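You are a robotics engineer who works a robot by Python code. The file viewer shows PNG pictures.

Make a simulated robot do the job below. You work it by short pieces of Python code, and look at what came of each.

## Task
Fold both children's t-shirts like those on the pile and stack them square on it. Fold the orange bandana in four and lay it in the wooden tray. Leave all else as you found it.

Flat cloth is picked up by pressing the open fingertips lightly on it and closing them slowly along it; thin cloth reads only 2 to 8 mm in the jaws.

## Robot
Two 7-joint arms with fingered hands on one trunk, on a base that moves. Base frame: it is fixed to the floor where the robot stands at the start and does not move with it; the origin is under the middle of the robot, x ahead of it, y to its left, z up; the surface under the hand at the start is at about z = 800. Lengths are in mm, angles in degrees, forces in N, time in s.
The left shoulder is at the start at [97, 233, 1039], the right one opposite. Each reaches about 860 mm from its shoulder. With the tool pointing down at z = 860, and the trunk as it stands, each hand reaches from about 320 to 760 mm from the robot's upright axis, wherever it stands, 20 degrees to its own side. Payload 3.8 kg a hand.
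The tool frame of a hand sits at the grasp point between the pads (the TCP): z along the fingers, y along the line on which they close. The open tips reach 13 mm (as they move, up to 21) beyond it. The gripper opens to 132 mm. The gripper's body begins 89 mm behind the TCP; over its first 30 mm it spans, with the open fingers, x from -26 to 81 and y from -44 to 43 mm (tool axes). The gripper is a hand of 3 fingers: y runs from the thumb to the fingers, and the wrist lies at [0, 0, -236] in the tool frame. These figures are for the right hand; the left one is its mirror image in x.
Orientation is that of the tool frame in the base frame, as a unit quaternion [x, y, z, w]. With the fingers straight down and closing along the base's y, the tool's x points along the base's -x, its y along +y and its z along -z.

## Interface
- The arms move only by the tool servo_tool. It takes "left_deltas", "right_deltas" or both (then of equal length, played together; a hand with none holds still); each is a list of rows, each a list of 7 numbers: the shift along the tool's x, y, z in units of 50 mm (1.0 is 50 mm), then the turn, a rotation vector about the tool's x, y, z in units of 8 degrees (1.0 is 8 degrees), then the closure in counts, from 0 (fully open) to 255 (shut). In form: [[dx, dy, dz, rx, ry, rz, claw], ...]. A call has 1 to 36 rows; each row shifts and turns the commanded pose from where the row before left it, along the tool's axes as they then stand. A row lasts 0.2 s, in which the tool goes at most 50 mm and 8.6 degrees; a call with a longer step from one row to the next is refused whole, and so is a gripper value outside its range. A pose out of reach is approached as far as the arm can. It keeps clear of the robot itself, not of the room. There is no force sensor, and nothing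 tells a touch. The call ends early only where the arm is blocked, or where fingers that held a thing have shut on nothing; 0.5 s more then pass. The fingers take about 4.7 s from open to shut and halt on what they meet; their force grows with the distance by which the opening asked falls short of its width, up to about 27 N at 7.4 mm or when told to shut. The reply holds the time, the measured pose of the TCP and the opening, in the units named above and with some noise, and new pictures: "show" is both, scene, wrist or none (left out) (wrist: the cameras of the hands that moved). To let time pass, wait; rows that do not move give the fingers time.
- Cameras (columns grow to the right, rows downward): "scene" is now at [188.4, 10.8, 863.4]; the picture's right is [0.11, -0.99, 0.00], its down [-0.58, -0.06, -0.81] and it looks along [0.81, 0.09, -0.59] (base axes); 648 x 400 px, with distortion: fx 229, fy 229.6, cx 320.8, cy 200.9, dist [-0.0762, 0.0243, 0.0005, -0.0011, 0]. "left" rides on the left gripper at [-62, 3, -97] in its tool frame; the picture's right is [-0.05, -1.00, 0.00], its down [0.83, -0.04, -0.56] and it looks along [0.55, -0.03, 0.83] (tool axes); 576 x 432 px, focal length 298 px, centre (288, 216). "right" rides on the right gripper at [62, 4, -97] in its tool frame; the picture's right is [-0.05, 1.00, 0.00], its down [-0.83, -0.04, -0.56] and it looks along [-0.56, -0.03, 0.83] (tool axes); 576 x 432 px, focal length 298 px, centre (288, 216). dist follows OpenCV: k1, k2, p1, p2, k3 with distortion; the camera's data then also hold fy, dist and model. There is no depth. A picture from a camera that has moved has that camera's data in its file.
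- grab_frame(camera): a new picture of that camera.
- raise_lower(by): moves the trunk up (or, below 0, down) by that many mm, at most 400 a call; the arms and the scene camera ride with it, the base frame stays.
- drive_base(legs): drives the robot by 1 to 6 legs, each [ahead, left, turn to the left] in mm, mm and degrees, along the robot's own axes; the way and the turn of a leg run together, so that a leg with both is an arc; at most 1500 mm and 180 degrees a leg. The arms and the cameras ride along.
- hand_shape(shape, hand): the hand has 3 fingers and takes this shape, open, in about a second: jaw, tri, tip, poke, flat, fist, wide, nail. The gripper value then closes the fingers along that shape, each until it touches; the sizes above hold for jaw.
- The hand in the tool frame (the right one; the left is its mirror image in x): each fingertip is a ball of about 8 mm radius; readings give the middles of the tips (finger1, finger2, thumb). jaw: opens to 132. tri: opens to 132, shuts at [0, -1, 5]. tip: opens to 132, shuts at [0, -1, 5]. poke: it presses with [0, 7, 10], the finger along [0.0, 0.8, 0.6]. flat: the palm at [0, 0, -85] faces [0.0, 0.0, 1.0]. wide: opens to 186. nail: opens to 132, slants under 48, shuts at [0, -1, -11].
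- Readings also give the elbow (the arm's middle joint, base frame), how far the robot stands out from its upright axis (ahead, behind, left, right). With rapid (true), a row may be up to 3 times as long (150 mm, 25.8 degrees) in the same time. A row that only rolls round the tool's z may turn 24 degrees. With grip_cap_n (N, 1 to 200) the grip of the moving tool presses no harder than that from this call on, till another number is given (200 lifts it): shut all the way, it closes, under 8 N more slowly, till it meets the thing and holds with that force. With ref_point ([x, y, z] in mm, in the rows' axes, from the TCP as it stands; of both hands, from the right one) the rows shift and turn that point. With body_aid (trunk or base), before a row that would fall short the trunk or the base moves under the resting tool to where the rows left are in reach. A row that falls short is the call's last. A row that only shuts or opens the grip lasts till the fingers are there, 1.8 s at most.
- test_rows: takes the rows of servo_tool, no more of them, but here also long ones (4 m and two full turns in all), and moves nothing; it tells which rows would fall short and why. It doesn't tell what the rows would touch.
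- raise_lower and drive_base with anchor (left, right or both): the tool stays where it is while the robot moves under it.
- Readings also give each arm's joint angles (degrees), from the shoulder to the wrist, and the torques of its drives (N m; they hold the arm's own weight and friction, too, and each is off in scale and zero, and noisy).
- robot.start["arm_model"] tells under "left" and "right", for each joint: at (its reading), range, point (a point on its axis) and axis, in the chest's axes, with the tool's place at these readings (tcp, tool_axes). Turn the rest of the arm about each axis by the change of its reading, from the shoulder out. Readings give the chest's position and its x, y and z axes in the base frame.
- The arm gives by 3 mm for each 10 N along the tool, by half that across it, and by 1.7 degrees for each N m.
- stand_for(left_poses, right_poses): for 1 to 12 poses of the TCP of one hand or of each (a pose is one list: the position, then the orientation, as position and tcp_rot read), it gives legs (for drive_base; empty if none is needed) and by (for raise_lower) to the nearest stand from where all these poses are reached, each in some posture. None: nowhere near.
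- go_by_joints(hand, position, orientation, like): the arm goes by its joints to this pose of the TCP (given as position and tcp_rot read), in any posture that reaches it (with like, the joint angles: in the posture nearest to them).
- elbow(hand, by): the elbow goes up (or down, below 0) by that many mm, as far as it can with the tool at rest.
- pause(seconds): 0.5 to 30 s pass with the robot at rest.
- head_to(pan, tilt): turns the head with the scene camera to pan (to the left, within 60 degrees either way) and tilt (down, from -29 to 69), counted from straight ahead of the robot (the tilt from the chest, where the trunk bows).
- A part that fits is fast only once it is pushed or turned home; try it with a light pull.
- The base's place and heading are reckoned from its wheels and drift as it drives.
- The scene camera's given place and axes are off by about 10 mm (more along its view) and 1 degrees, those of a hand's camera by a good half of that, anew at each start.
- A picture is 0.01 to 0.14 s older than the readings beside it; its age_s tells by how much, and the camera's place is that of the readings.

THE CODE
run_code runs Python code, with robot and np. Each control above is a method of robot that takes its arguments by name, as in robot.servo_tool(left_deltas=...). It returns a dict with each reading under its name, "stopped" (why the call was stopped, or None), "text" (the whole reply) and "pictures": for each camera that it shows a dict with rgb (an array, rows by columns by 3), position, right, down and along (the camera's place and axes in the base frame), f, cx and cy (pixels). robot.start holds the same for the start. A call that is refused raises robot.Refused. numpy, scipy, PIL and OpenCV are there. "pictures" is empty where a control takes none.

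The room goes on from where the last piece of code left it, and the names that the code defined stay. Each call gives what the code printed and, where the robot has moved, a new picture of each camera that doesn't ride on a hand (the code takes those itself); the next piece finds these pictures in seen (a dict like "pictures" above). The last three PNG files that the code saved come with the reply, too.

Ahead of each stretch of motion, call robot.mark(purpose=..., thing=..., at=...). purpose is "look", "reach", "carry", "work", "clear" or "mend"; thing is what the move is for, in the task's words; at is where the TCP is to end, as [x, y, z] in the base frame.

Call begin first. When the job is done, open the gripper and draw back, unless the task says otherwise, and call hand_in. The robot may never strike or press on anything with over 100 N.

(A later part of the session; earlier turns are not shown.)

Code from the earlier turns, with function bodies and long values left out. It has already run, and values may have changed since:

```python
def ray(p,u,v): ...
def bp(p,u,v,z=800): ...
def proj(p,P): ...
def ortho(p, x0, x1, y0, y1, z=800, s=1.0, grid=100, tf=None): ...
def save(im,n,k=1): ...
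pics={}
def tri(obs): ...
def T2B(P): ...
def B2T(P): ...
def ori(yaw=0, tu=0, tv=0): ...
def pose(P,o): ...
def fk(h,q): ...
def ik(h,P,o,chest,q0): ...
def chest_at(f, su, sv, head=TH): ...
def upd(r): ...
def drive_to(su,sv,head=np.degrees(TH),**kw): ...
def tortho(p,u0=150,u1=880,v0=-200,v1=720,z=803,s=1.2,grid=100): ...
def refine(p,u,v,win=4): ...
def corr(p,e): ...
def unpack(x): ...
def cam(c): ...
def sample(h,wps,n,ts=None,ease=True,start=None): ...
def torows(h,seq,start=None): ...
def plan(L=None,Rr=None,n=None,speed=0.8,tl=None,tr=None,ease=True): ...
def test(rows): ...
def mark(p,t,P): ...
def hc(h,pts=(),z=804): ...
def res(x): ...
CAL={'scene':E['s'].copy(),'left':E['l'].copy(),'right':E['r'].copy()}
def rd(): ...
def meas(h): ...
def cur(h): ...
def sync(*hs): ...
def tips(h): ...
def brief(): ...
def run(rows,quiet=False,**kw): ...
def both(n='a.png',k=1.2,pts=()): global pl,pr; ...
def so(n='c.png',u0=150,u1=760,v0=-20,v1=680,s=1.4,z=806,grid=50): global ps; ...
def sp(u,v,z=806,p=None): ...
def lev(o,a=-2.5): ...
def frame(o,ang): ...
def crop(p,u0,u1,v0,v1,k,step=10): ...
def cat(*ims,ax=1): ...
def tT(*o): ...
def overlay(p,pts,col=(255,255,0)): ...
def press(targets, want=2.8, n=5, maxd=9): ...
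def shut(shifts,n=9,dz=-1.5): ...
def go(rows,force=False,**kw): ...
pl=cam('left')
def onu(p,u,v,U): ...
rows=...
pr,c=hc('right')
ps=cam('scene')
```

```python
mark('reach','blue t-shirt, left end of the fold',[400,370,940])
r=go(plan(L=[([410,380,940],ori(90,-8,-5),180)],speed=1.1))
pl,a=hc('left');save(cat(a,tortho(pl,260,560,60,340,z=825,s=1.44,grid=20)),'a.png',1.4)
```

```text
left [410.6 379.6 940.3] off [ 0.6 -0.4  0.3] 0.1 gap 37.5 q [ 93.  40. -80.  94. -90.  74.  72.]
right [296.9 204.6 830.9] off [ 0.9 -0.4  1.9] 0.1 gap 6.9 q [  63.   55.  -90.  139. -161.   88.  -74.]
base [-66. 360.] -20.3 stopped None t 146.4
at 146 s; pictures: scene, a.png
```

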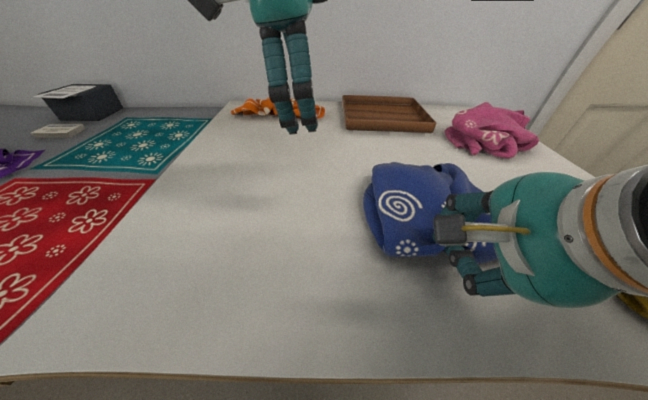

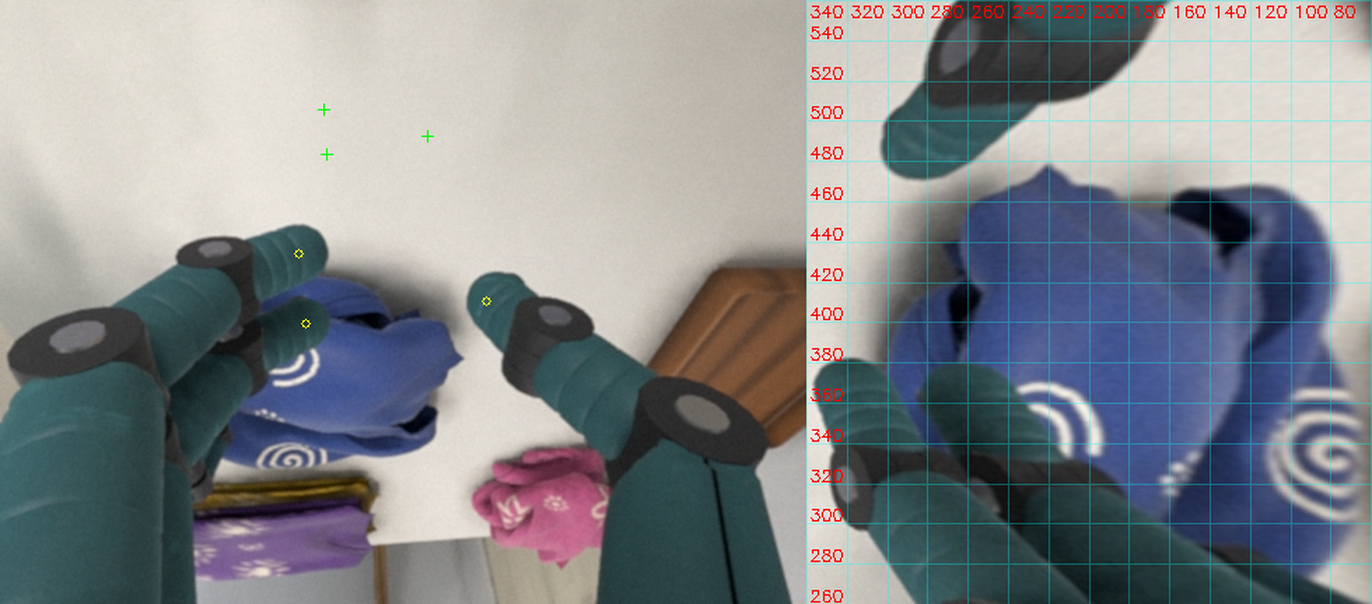

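```python
mark('work','blue t-shirt, even the halves',[338,205,838])
r=go(plan(Rr=[([338,205,838],ori(270,0,-22))],n=4),quiet=True)
mark('clear','blue t-shirt',[330,130,900])
r=go(plan(Rr=[([336,205,842],ori(270,0,-18),190),([330,195,885],ori(255,0,-15),175),([315,150,905],ori(180,5,-15),175),([310,120,895],ori(95,8,-20),175)],
  L=[([380,360,935],ori(90,-8,-10),178),([345,320,915],ori(90,-8,-16),175),([310,285,895],ori(90,-8,-20),175)],n=30,tr=[.17,.3,.63,1],tl=[.4,.7,1],ease=False))
both('a.png');ps=cam('scene');save(cat(tortho(pl,260,520,80,340,z=825,s=2,grid=20),tortho(pr,260,520,80,340,z=825,s=2,grid=20)),'b.png')
```

```text
left [311.4 285.  895.5] off [1.4 0.  0.5] 0.1 gap 39.3 q [  94.   26.  -87.  112. -118.   76.  111.]
right [311.6 119.9 897.2] off [ 1.6 -0.1  2.2] 0.2 gap 40.2 q [  48.   79.  -51.  137. -119.   70.   67.]
base [-66. 360.] -20.3 stopped None t 154.2
at 154 s; pictures: scene, a.png, b.png
```

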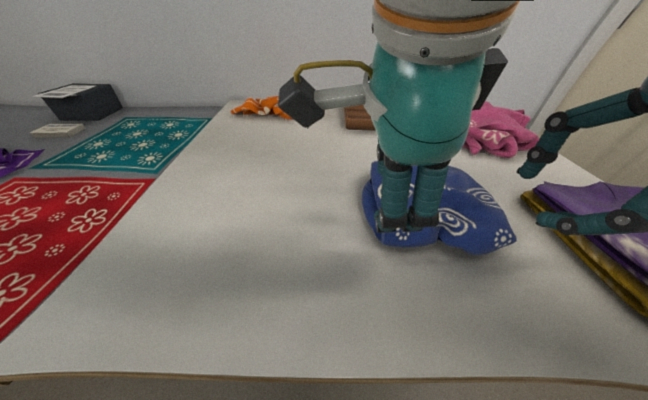

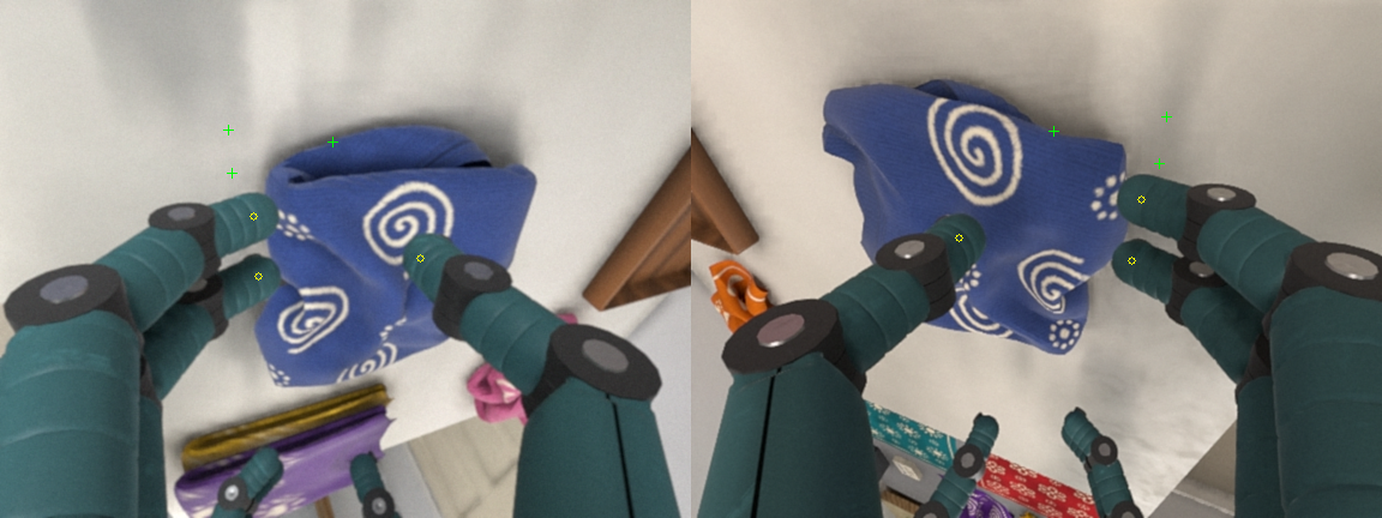

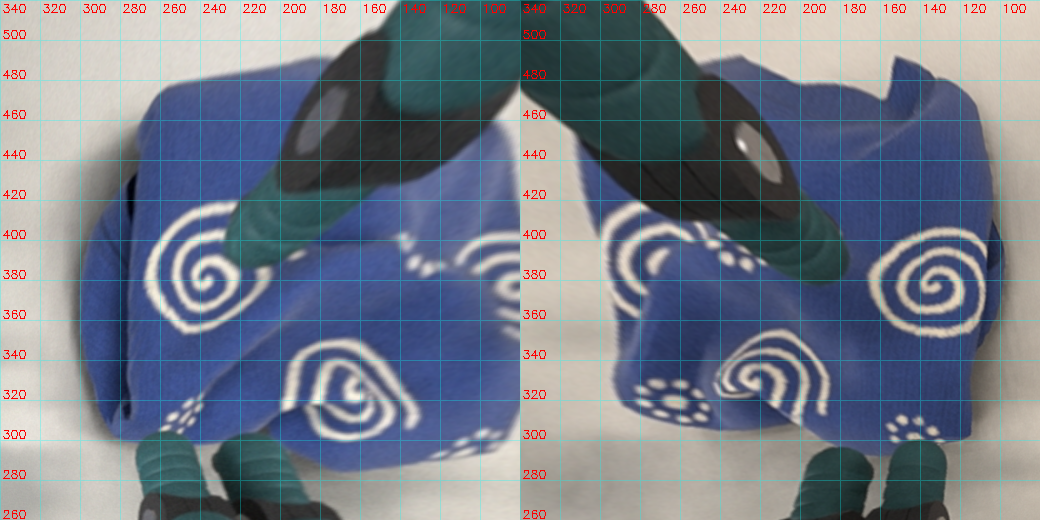

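```python
print('Rflower',tT((pr,346.7,166),(ps,504,238),(pl,231,311)))
print('Lflower',tT((pl,243,187),(pr,311,277.5),(ps,402,234)))
print('Lspiral',tT((pl,337,187),(pr,232,257)),'Rspiral',tT((pr,238,127),(ps,483,196)))
save(cat(crop(ps,350,530,155,265,4),crop(pl,205,330,110,220,4)),'a.png')
print('front',[sp(u,v,z) for u,v,z in[(400,247,812),(478,254,812),(503,248,812)]])
```

```text
Rflower (array([298.7, 134.7, 839.8]), [array([8., 1.]), array([ 0.3, -0.6]), array([ 4.4, -1.5])])
Lflower (array([314.1, 254.8, 829.6]), [array([ 5.5, -2.3]), array([4.7, 0.7]), array([ 1. , -0.7])])
Lspiral (array([381.1, 245.7, 838.1]), [array([9.2, 2.1]), array([ 7.6, -1.2])]) Rspiral (array([369.3, 124.1, 842.7]), [array([-3.1,  1.2]), array([0.5, 1.3])])
front [array([306.3, 256.2, 812. ]), array([294.5, 157. , 812. ]), array([303.5, 117.1, 812. ])]
at 154 s; pictures: a.png
```

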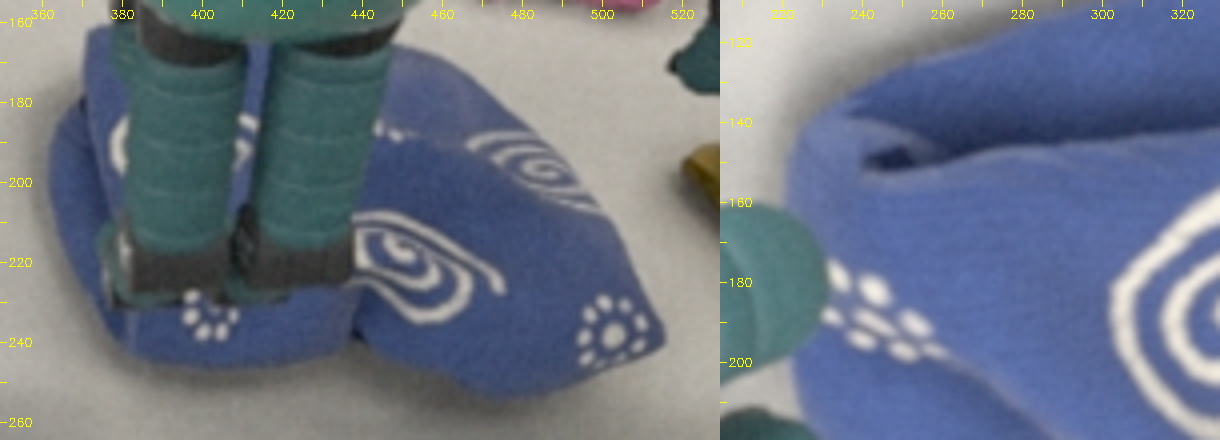

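```python
mark('reach','blue t-shirt, both ends of the fold',[320,256,829])
oL=ori(92,-6,-28);oR=ori(90,6,-28)
r=go(plan(L=[([288,260,856],oL,198),([320,257,829],oL,198)],Rr=[([282,135,858],oR,196),([314,137,826],oR,196)],n=10))
both('a.png')
r=run(plan(L=[([322,257,826],None,255)],Rr=[([316,137,823],None,255)],n=8,ease=False))
mark('carry','blue t-shirt',[345,262,880])
r=run(plan(L=[([345,264,880],ori(90,-6,-22))],Rr=[([343,132,878],ori(90,6,-22))],n=5))
both('b.png')
```

```text
left [320.9 257.2 829. ] off [0.9 0.2 0. ] 0.3 gap 29.1 q [  90.   14.  -95.  103. -132.   76.  120.]
right [315.  136.  828.3] off [ 1.  -1.   2.3] 0.3 gap 30.3 q [  32.   66.  -49.  135. -146.   74.   73.]
base [-66. 360.] -20.4 stopped None t 156.5
left [322.3 257.1 826.5] off [0.3 0.1 0.5] 0.2 gap 7.5 q [  90.   14.  -96.  103. -133.   76.  120.]
right [316.5 136.5 825.7] off [ 0.5 -0.5  2.7] 0.3 gap 12.0 q [  32.   65.  -49.  134. -146.   74.   72.]
base [-66. 360.] -20.4 stopped None t 159.3
left [345.6 263.6 880.9] off [ 0.6 -0.4  0.9] 0.2 gap 7.2 q [  95.   20.  -90.  102. -119.   74.  108.]
right [344.1 131.7 881.3] off [ 1.1 -0.3  3.3] 0.2 gap 11.1 q [  42.   67.  -43.  131. -126.   79.   67.]
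base [-66. 360.] -20.4 stopped None t 160.8
at 161 s; pictures: scene, a.png, b.png
```

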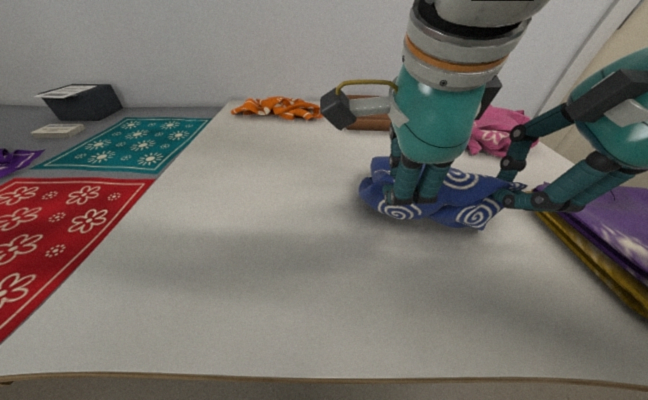

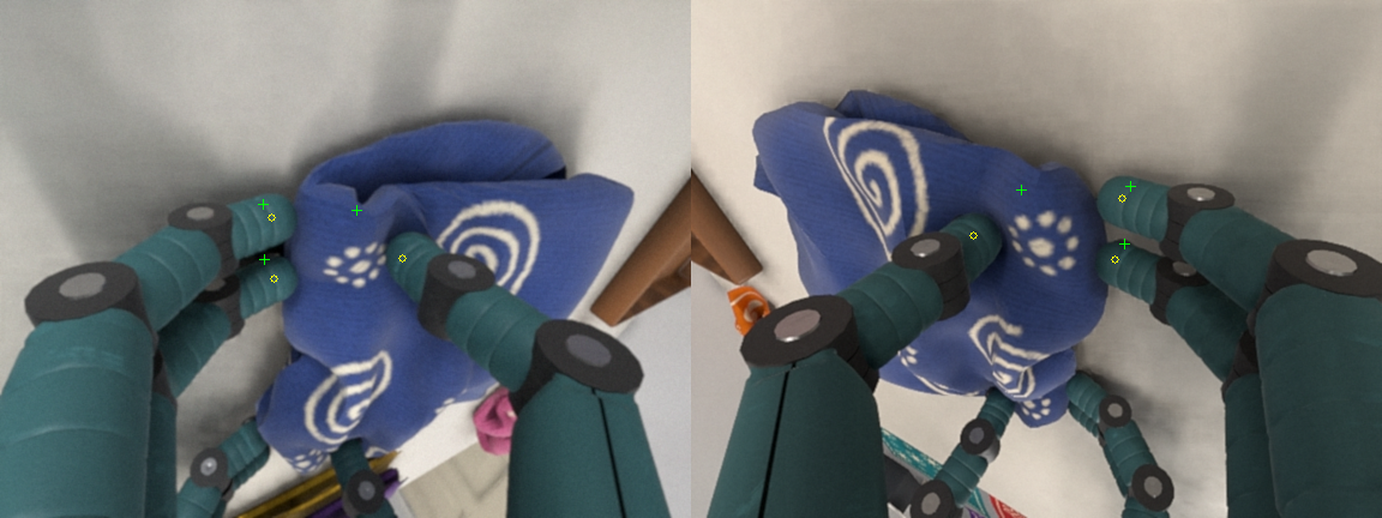

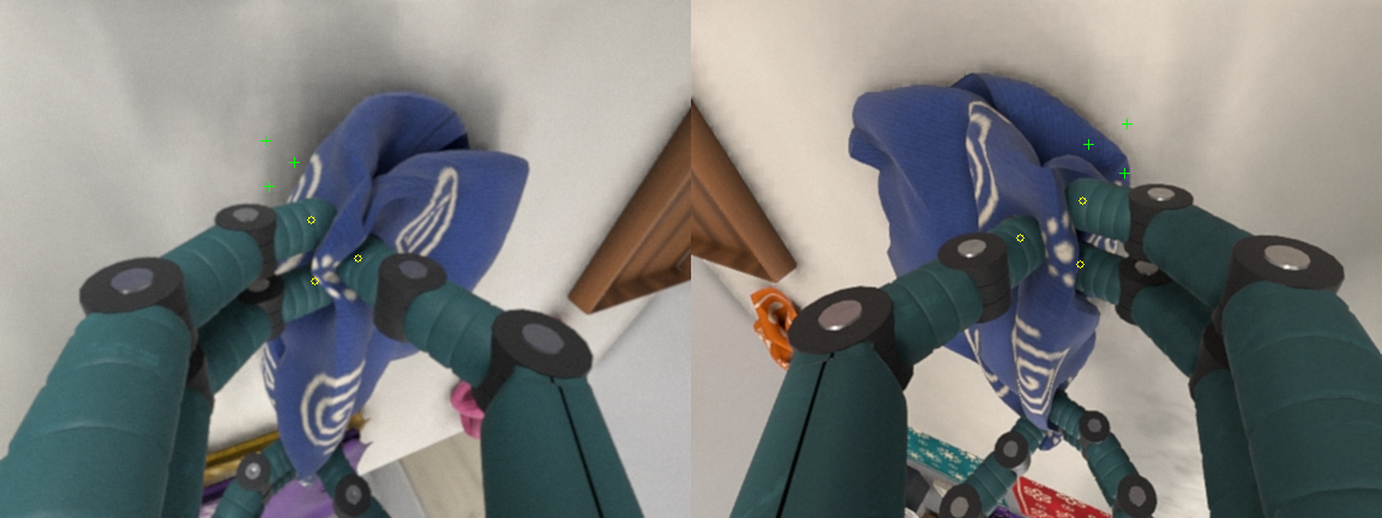

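```python
mark('carry','blue t-shirt',[420,200,1095])
r=go(plan(L=[([390,266,980],ori(90,-6,-14)),([410,267,1100],ori(90,-6,-10))],Rr=[([388,132,978],ori(90,6,-14)),([408,131,1098],ori(90,6,-10))],speed=0.9))
r=upd(robot.head_to(pan=-30,tilt=25))
both('a.png');ps=cam('scene');save(crop(ps,200,440,20,330,3,20),'b.png')
```

```text
left [ 410.3  266.9 1100.6] off [ 0.3 -0.1  0.6] 0.1 gap 7.5 q [110.  25. -71.  76. -84.  88.  76.]
right [ 408.8  132.  1100. ] off [0.8 1.  2. ] 0.2 gap 10.8 q [ 79.  66. -42. 104. -88. 102.  55.]
base [-66. 360.] -20.4 stopped None t 162.7
at 165 s; pictures: scene, a.png, b.png
```

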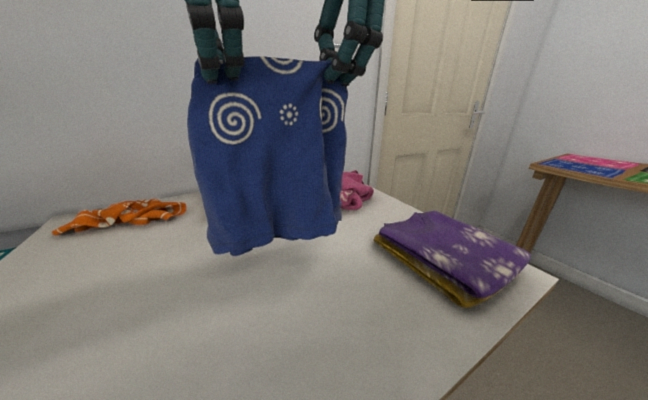

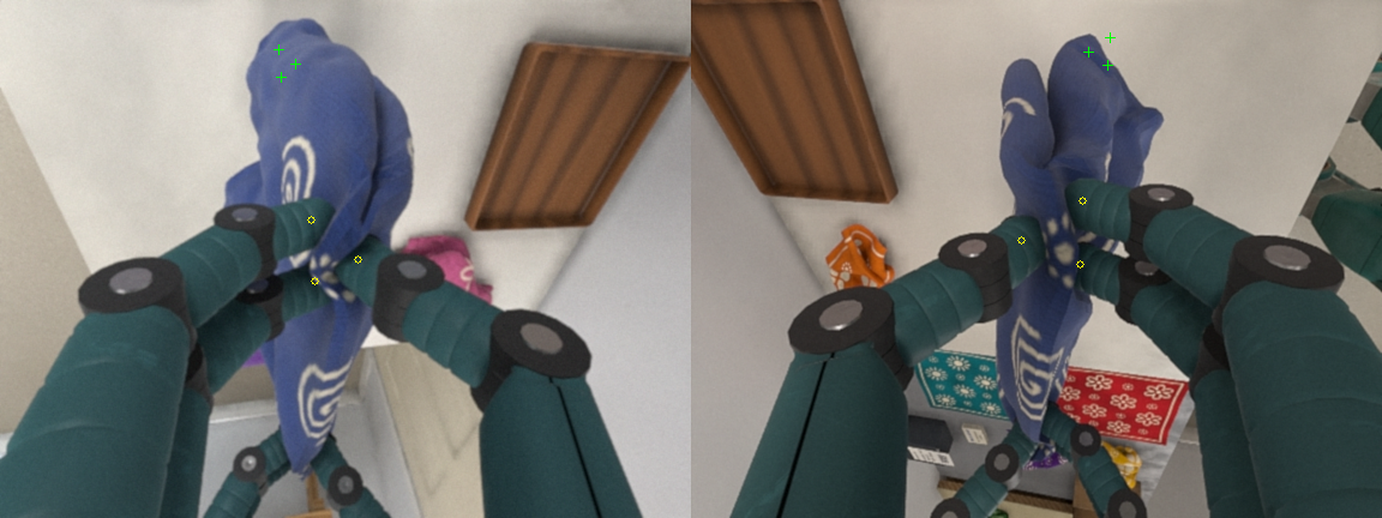

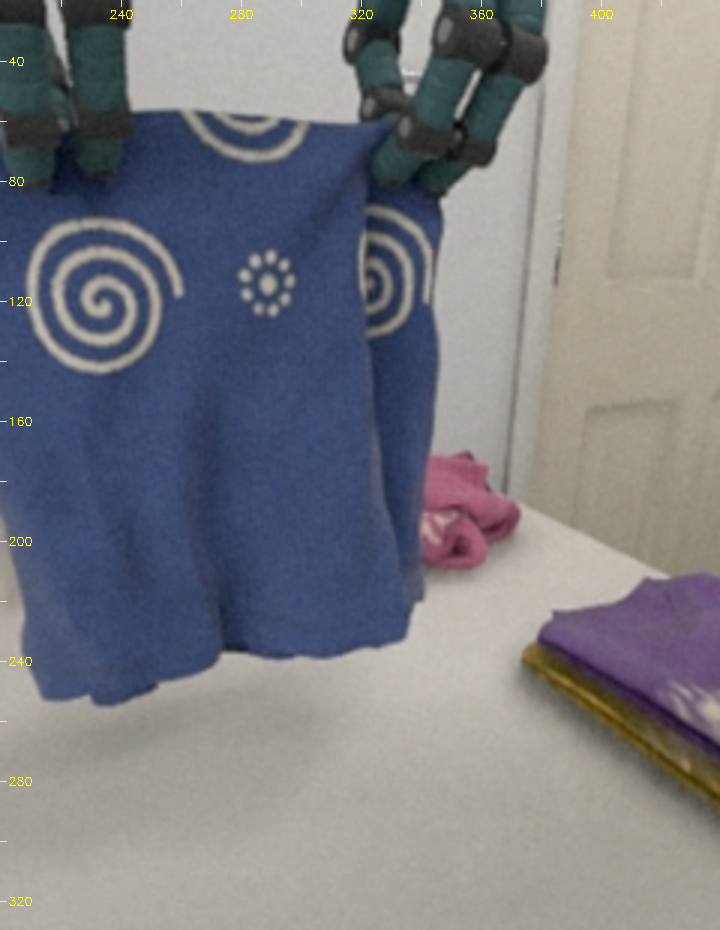

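```python
print([onu(ps,*uv,400) for uv in[(213,252),(300,238),(340,218),(188,125),(347,110),(232,119),(288,114)]])
pics['s5']=ps
S2c=corr(pics['s2'],CAL['scene']);S3c=corr(pics['s3'],CAL['scene'])
save(cat(crop(ps,365,545,195,315,5),crop(S2c,260,510,110,320,3,20)),'a.png')
for z in(835,842,850):
    print(z,'s5',[sp(u,v,z) for u,v in[(379,230),(436,211),(530,254),(480,298)]])
    print(z,'s2',[sp(u,v,z,S2c) for u,v in[(273,143),(404,124),(497,250),(316,304)]])
```

```text
[array([400., 312., 895.]), array([400., 189., 876.]), array([400., 115., 891.]), array([ 400.,  309., 1050.]), array([ 400.,  113., 1059.]), array([ 400.,  265., 1053.]), array([ 400.,  200., 1056.])]
835 s5 [array([403.7,  14.6, 835. ]), array([ 397.8, -163.7,  835. ]), array([ 207.5, -165.5,  835. ]), array([204.3,  15.1, 835. ])]
835 s2 [array([407.7,  27.2, 835. ]), array([ 408.7, -155.7,  835. ]), array([ 214.2, -160.4,  835. ]), array([211. ,  17.1, 835. ])]
842 s5 [array([395.8,  23.2, 842. ]), array([ 390.1, -149.8,  842. ]), array([ 205.2, -151.6,  842. ]), array([202.2,  23.7, 842. ])]
842 s2 [array([399.3,  27.1, 842. ]), array([ 400.3, -149.2,  842. ]), array([ 212.8, -153.8,  842. ]), array([209.8,  17.4, 842. ])]
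850 s5 [array([386.7,  33.1, 850. ]), array([ 381.2, -134.1,  850. ]), array([ 202.7, -135.8,  850. ]), array([199.7,  33.6, 850. ])]
850 s2 [array([389.8,  27.1, 850. ]), array([ 390.8, -141.8,  850. ]), array([ 211.3, -146.1,  850. ]), array([208.3,  17.8, 850. ])]
at 165 s; pictures: a.png
```

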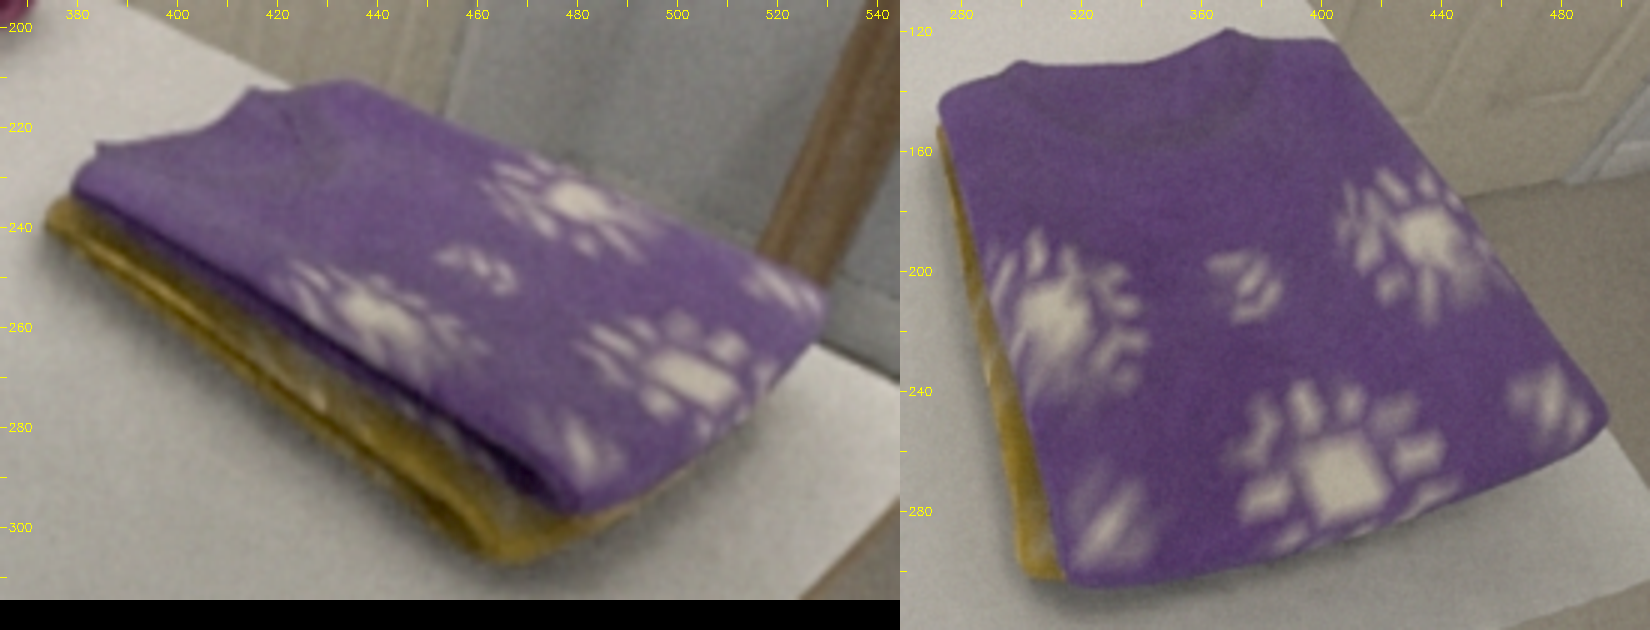

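```python
mark('carry','blue t-shirt',[440,-65,1085])
r=drive_to(-185,30);sync()
r=go(plan(L=[([440,2,1090],ori(90,-7,-14))],Rr=[([438,-134,1089],ori(90,7,-14))],speed=0.6))
r=upd(robot.head_to(pan=-12,tilt=30))
both('a.png');ps=cam('scene');save(cat(crop(ps,220,440,20,300,3,20),tortho(ps,160,480,-200,80,z=841,s=2.5,grid=20)),'b.png')
```

```text
left [ 440.2    2.3 1091.5] off [0.2 0.3 1.5] 0.2 gap 7.5 q [108.  20. -73.  42. -88.  84.  45.]
right [ 438.1 -133.7 1088.9] off [ 0.1  0.3 -0.1] 0.2 gap 10.8 q [  91.   43.  -51.   64. -101.   94.   38.]
base [-183.   30.] -21.1 stopped None t 171.4
at 173 s; pictures: scene, a.png, b.png
```

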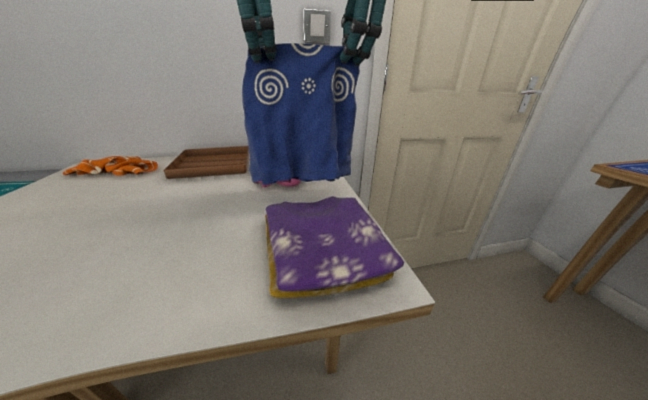

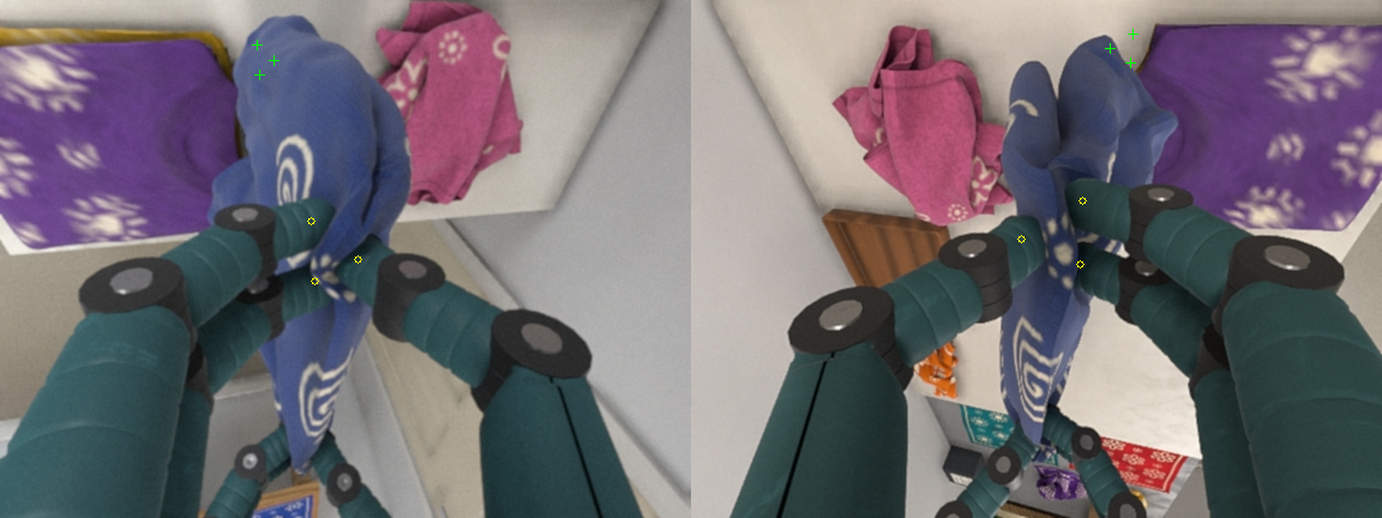

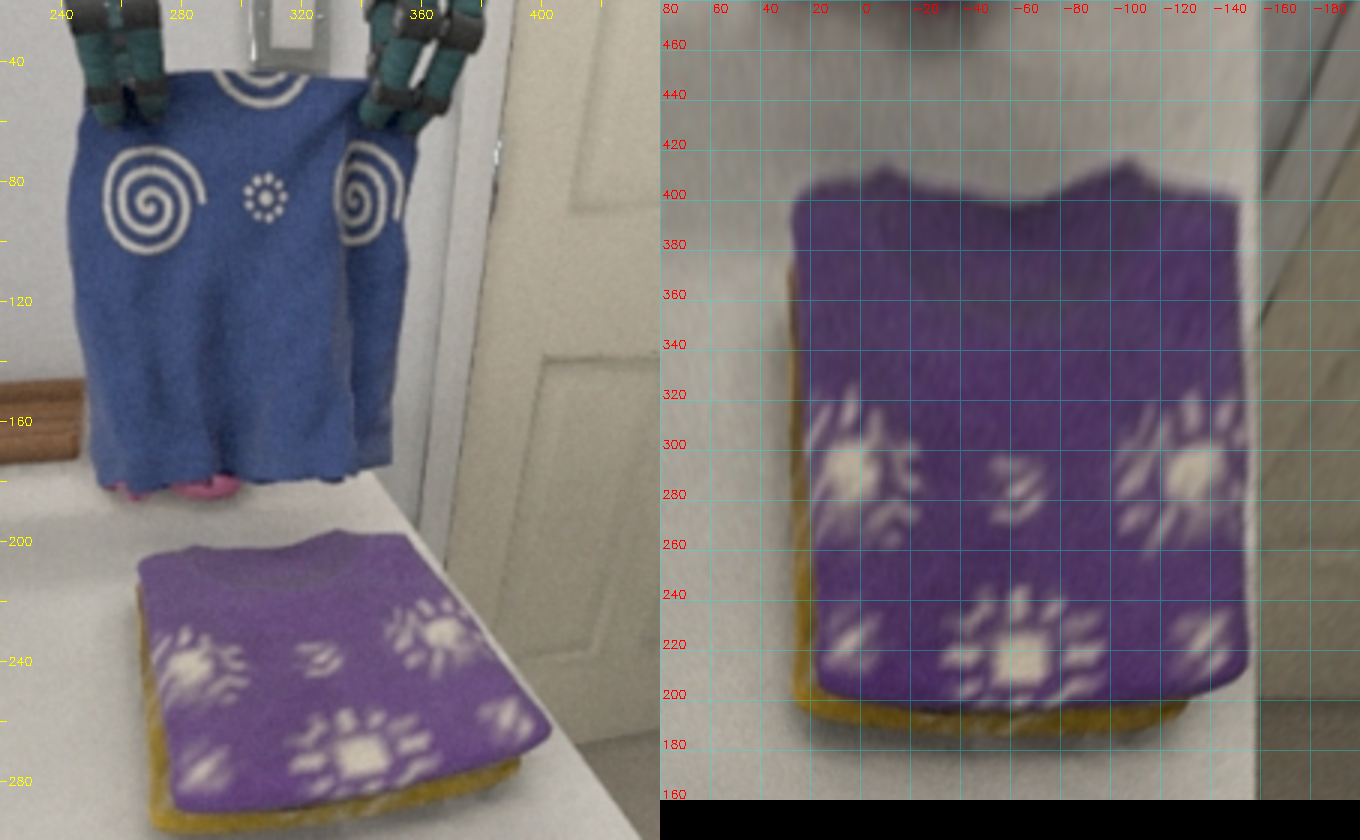

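```python
print([onu(ps,*uv,428) for uv in[(242,95),(357,90),(251,180),(350,174),(300,180),(307,86)]])
q=overlay(ps,list(tips('left'))+list(tips('right')));save(crop(q,230,390,20,90,6),'a.png')
for p in(pl,pr): print([sp(u,v,841,p) for u,v in ([(170,35),(0,37),(188,195)] if p is pl else [(390,21),(575,22),(383,185)])])
```

```text
[array([ 428.,   44., 1034.]), array([ 428., -149., 1040.]), array([428.,  49., 886.]), array([ 428., -148.,  881.]), array([428., -44., 877.]), array([ 428.,  -61., 1046.])]
[array([390.5,  21.8, 841. ]), array([254.4,  16.3, 841. ]), array([ 380.9, -162.5,  841. ])]
[array([ 408.6, -156.2,  841. ]), array([ 263.7, -152.6,  841. ]), array([388.3,  23.8, 841. ])]
at 173 s; pictures: a.png
```

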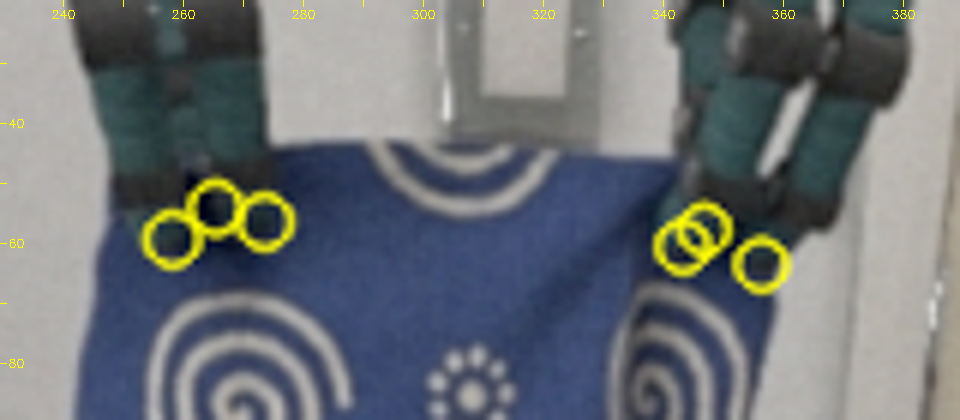

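```python
mark('carry','blue t-shirt',[206,-78,862])
W=[((452,1048),-15,5),((400,1040),-15,6),((330,1000),-18,6),((262,935),-24,6),((220,882),-30,6),((206,863),-34,6)]
rows=plan(L=[([u,-10,z],ori(90,-s,t)) for (u,z),t,s in W],Rr=[([u,-146,z-1],ori(90,s,t)) for (u,z),t,s in W],n=30)
r=go(rows)
both('a.png');ps=cam('scene');save(crop(ps,220,440,160,320,4,20),'b.png')
```

```text
left [206.2 -11.  864.4] off [ 0.2 -1.   1.4] 0.4 gap 7.5 q [  89.   26.  -95.  118. -140.   83.  121.]
right [ 207.2 -145.4  861.8] off [ 1.2  0.6 -0.2] 0.2 gap 10.2 q [  46.   61.  -61.  138. -152.   80.   85.]
base [-183.   30.] -21.1 stopped None t 180.0
at 180 s; pictures: scene, a.png, b.png
```

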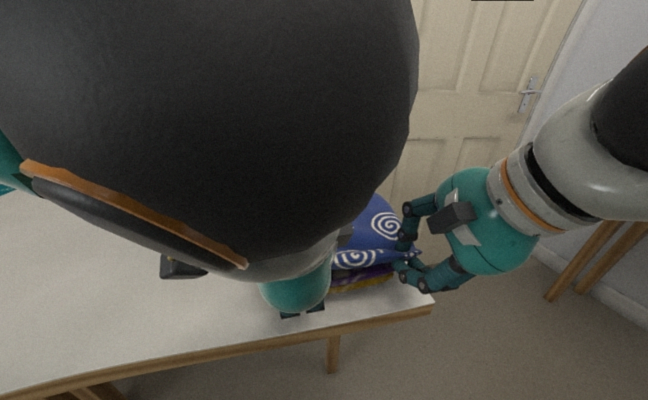

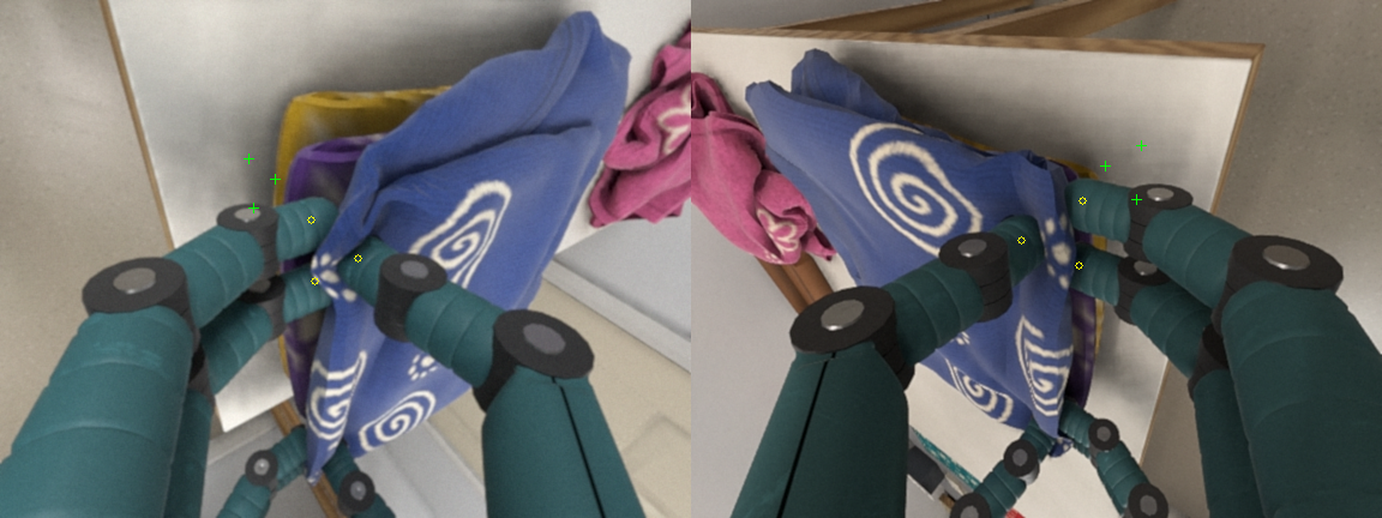

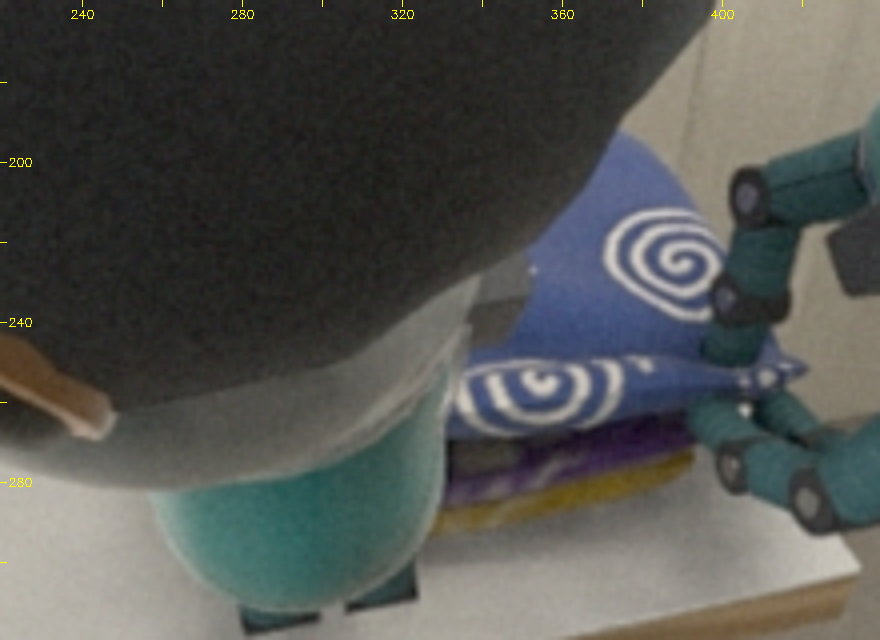

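```python
save(cat(tortho(pl,160,500,-200,120,z=845,s=2,grid=20),tortho(pr,160,500,-220,100,z=845,s=2,grid=20)),'a.png')
save(crop(pl,230,550,0,200,4,20),'b.png')
for z in(805,825,845): print(z,[sp(u,v,z,pl) for u,v in[(483,10),(524,50),(497,105),(370,78)]],[sp(u,v,z,pr) for u,v in[(100,42),(47,73)]])
```

```text
805 [array([410.1,  56.1, 805. ]), array([512.3,  27.8, 805. ]), array([516.4, -23.6, 805. ]), array([308.9,  18.2, 805. ])] [array([ 424.5, -182.4,  805. ]), array([ 563.8, -149.1,  805. ])]
825 [array([371.5,  57.4, 825. ]), array([458.3,  33.4, 825. ]), array([461.8, -10.4, 825. ]), array([285.3,  25.2, 825. ])] [array([ 383.5, -187.3,  825. ]), array([ 501.6, -159. ,  825. ])]
845 [array([332.8,  58.7, 845. ]), array([404.4,  38.9, 845. ]), array([407.3,   2.8, 845. ]), array([261.8,  32.2, 845. ])] [array([ 342.4, -192.1,  845. ]), array([ 439.5, -168.8,  845. ])]
at 180 s; pictures: a.png, b.png
```

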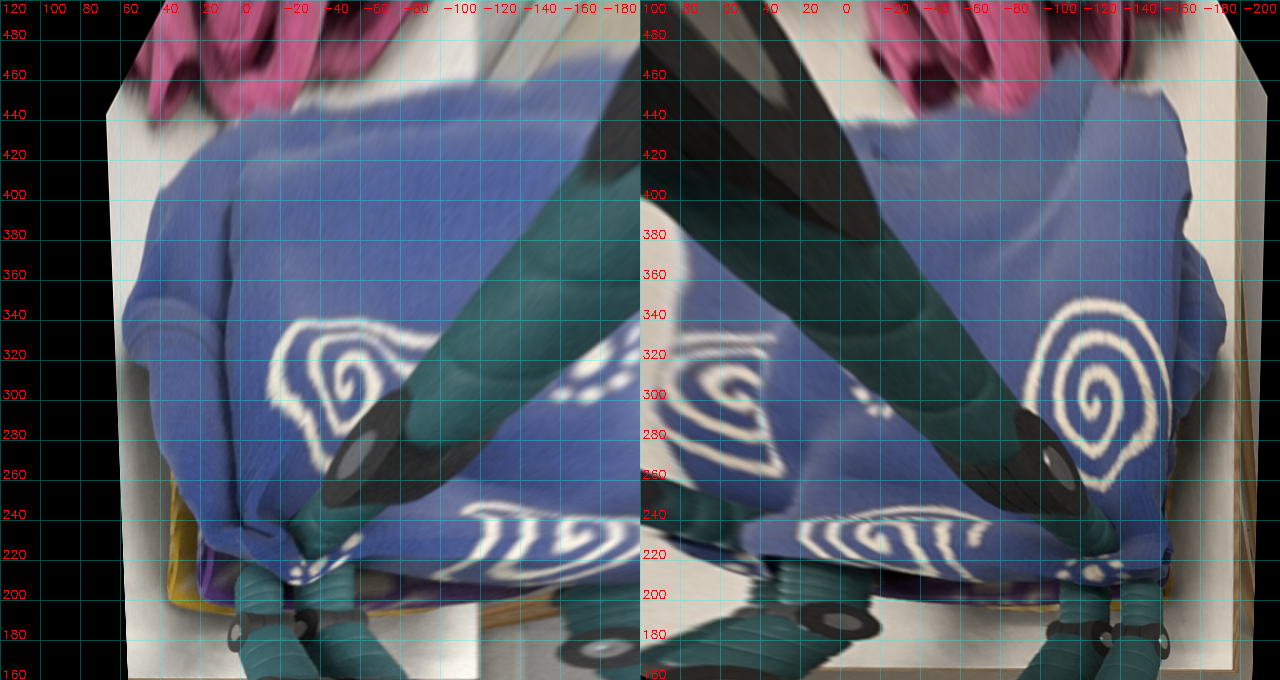

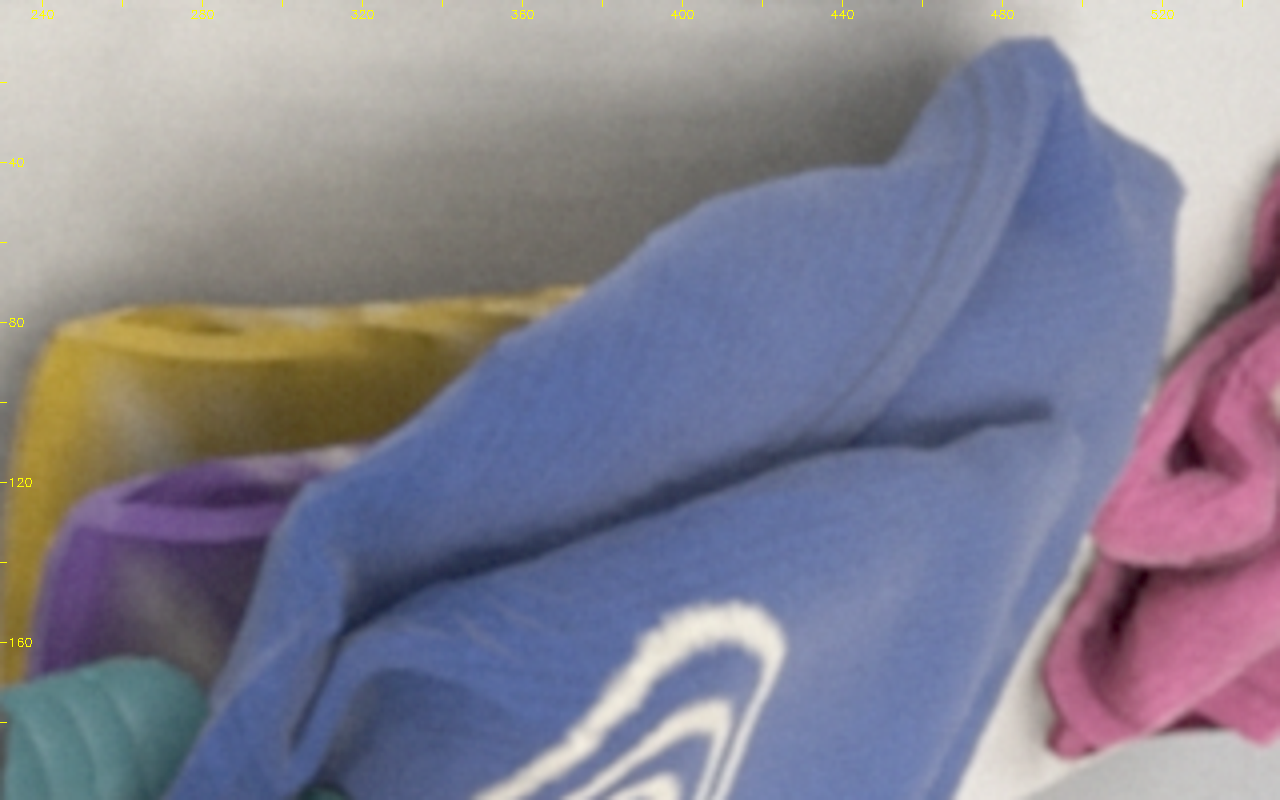

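```python
mark('clear','blue t-shirt on the pile',[300,90,1010])
r=go(plan(L=[([204,-10,866],None,200),([190,-8,895],ori(90,-6,-28),190),([250,60,980],ori(90,-8,-15),150),([310,90,1020],ori(90,-10,-5),100)],
          Rr=[([204,-146,865],None,200),([190,-148,895],ori(90,6,-28),190),([250,-200,980],ori(90,8,-15),150),([310,-210,1020],ori(90,10,-5),100)],n=20,tl=[.28,.45,.75,1],tr=[.28,.45,.75,1],ease=False))
both('a.png');ps=cam('scene');save(cat(crop(ps,220,440,160,320,3,20),tortho(pl,160,500,-220,100,z=855,s=1.4,grid=40),tortho(pr,160,500,-220,100,z=855,s=1.4,grid=40)),'b.png')
```

```text
left [ 310.2   89.9 1019. ] off [ 0.2 -0.1 -1. ] 0.2 gap 78.9 q [ 96.  48. -74.  93. -82.  79.  65.]
right [ 310.9 -209.9 1020.1] off [0.9 0.1 0.1] 0.3 gap 79.5 q [ 72.  64. -47.  96. -89.  93.  47.]
base [-183.   30.] -21.1 stopped None t 185.9
at 186 s; pictures: scene, a.png, b.png
```

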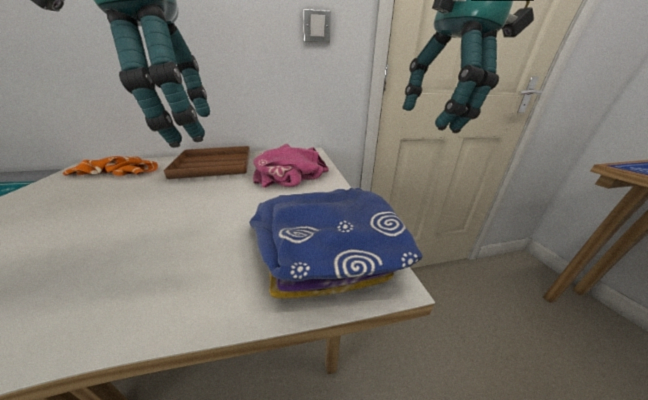

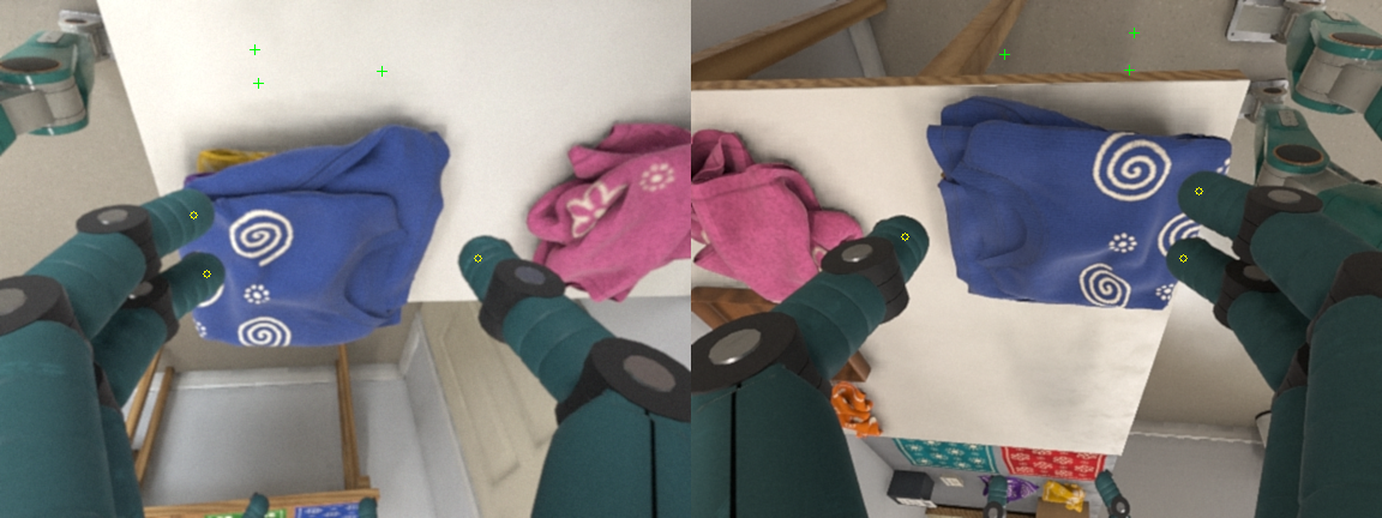

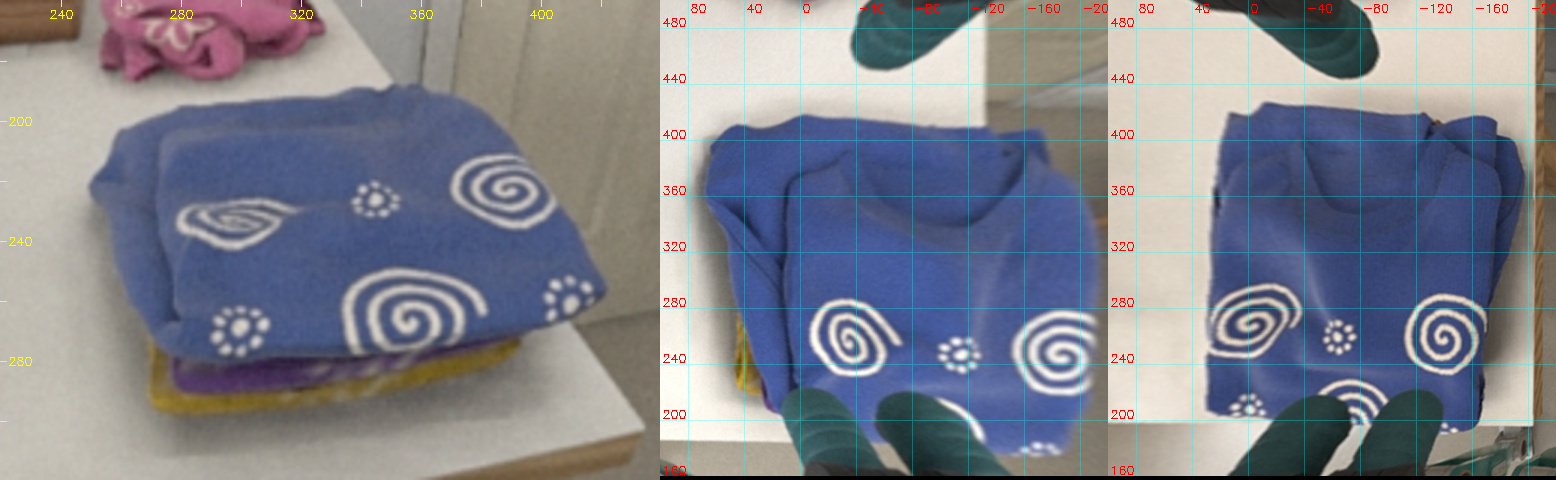

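```python
save(cat(crop(pl,140,390,90,300,3,20),crop(pr,180,460,60,270,3,20)),'a.png')
save(crop(ps,240,430,175,305,6,10),'b.png')
```

```text
at 186 s; pictures: a.png, b.png
```

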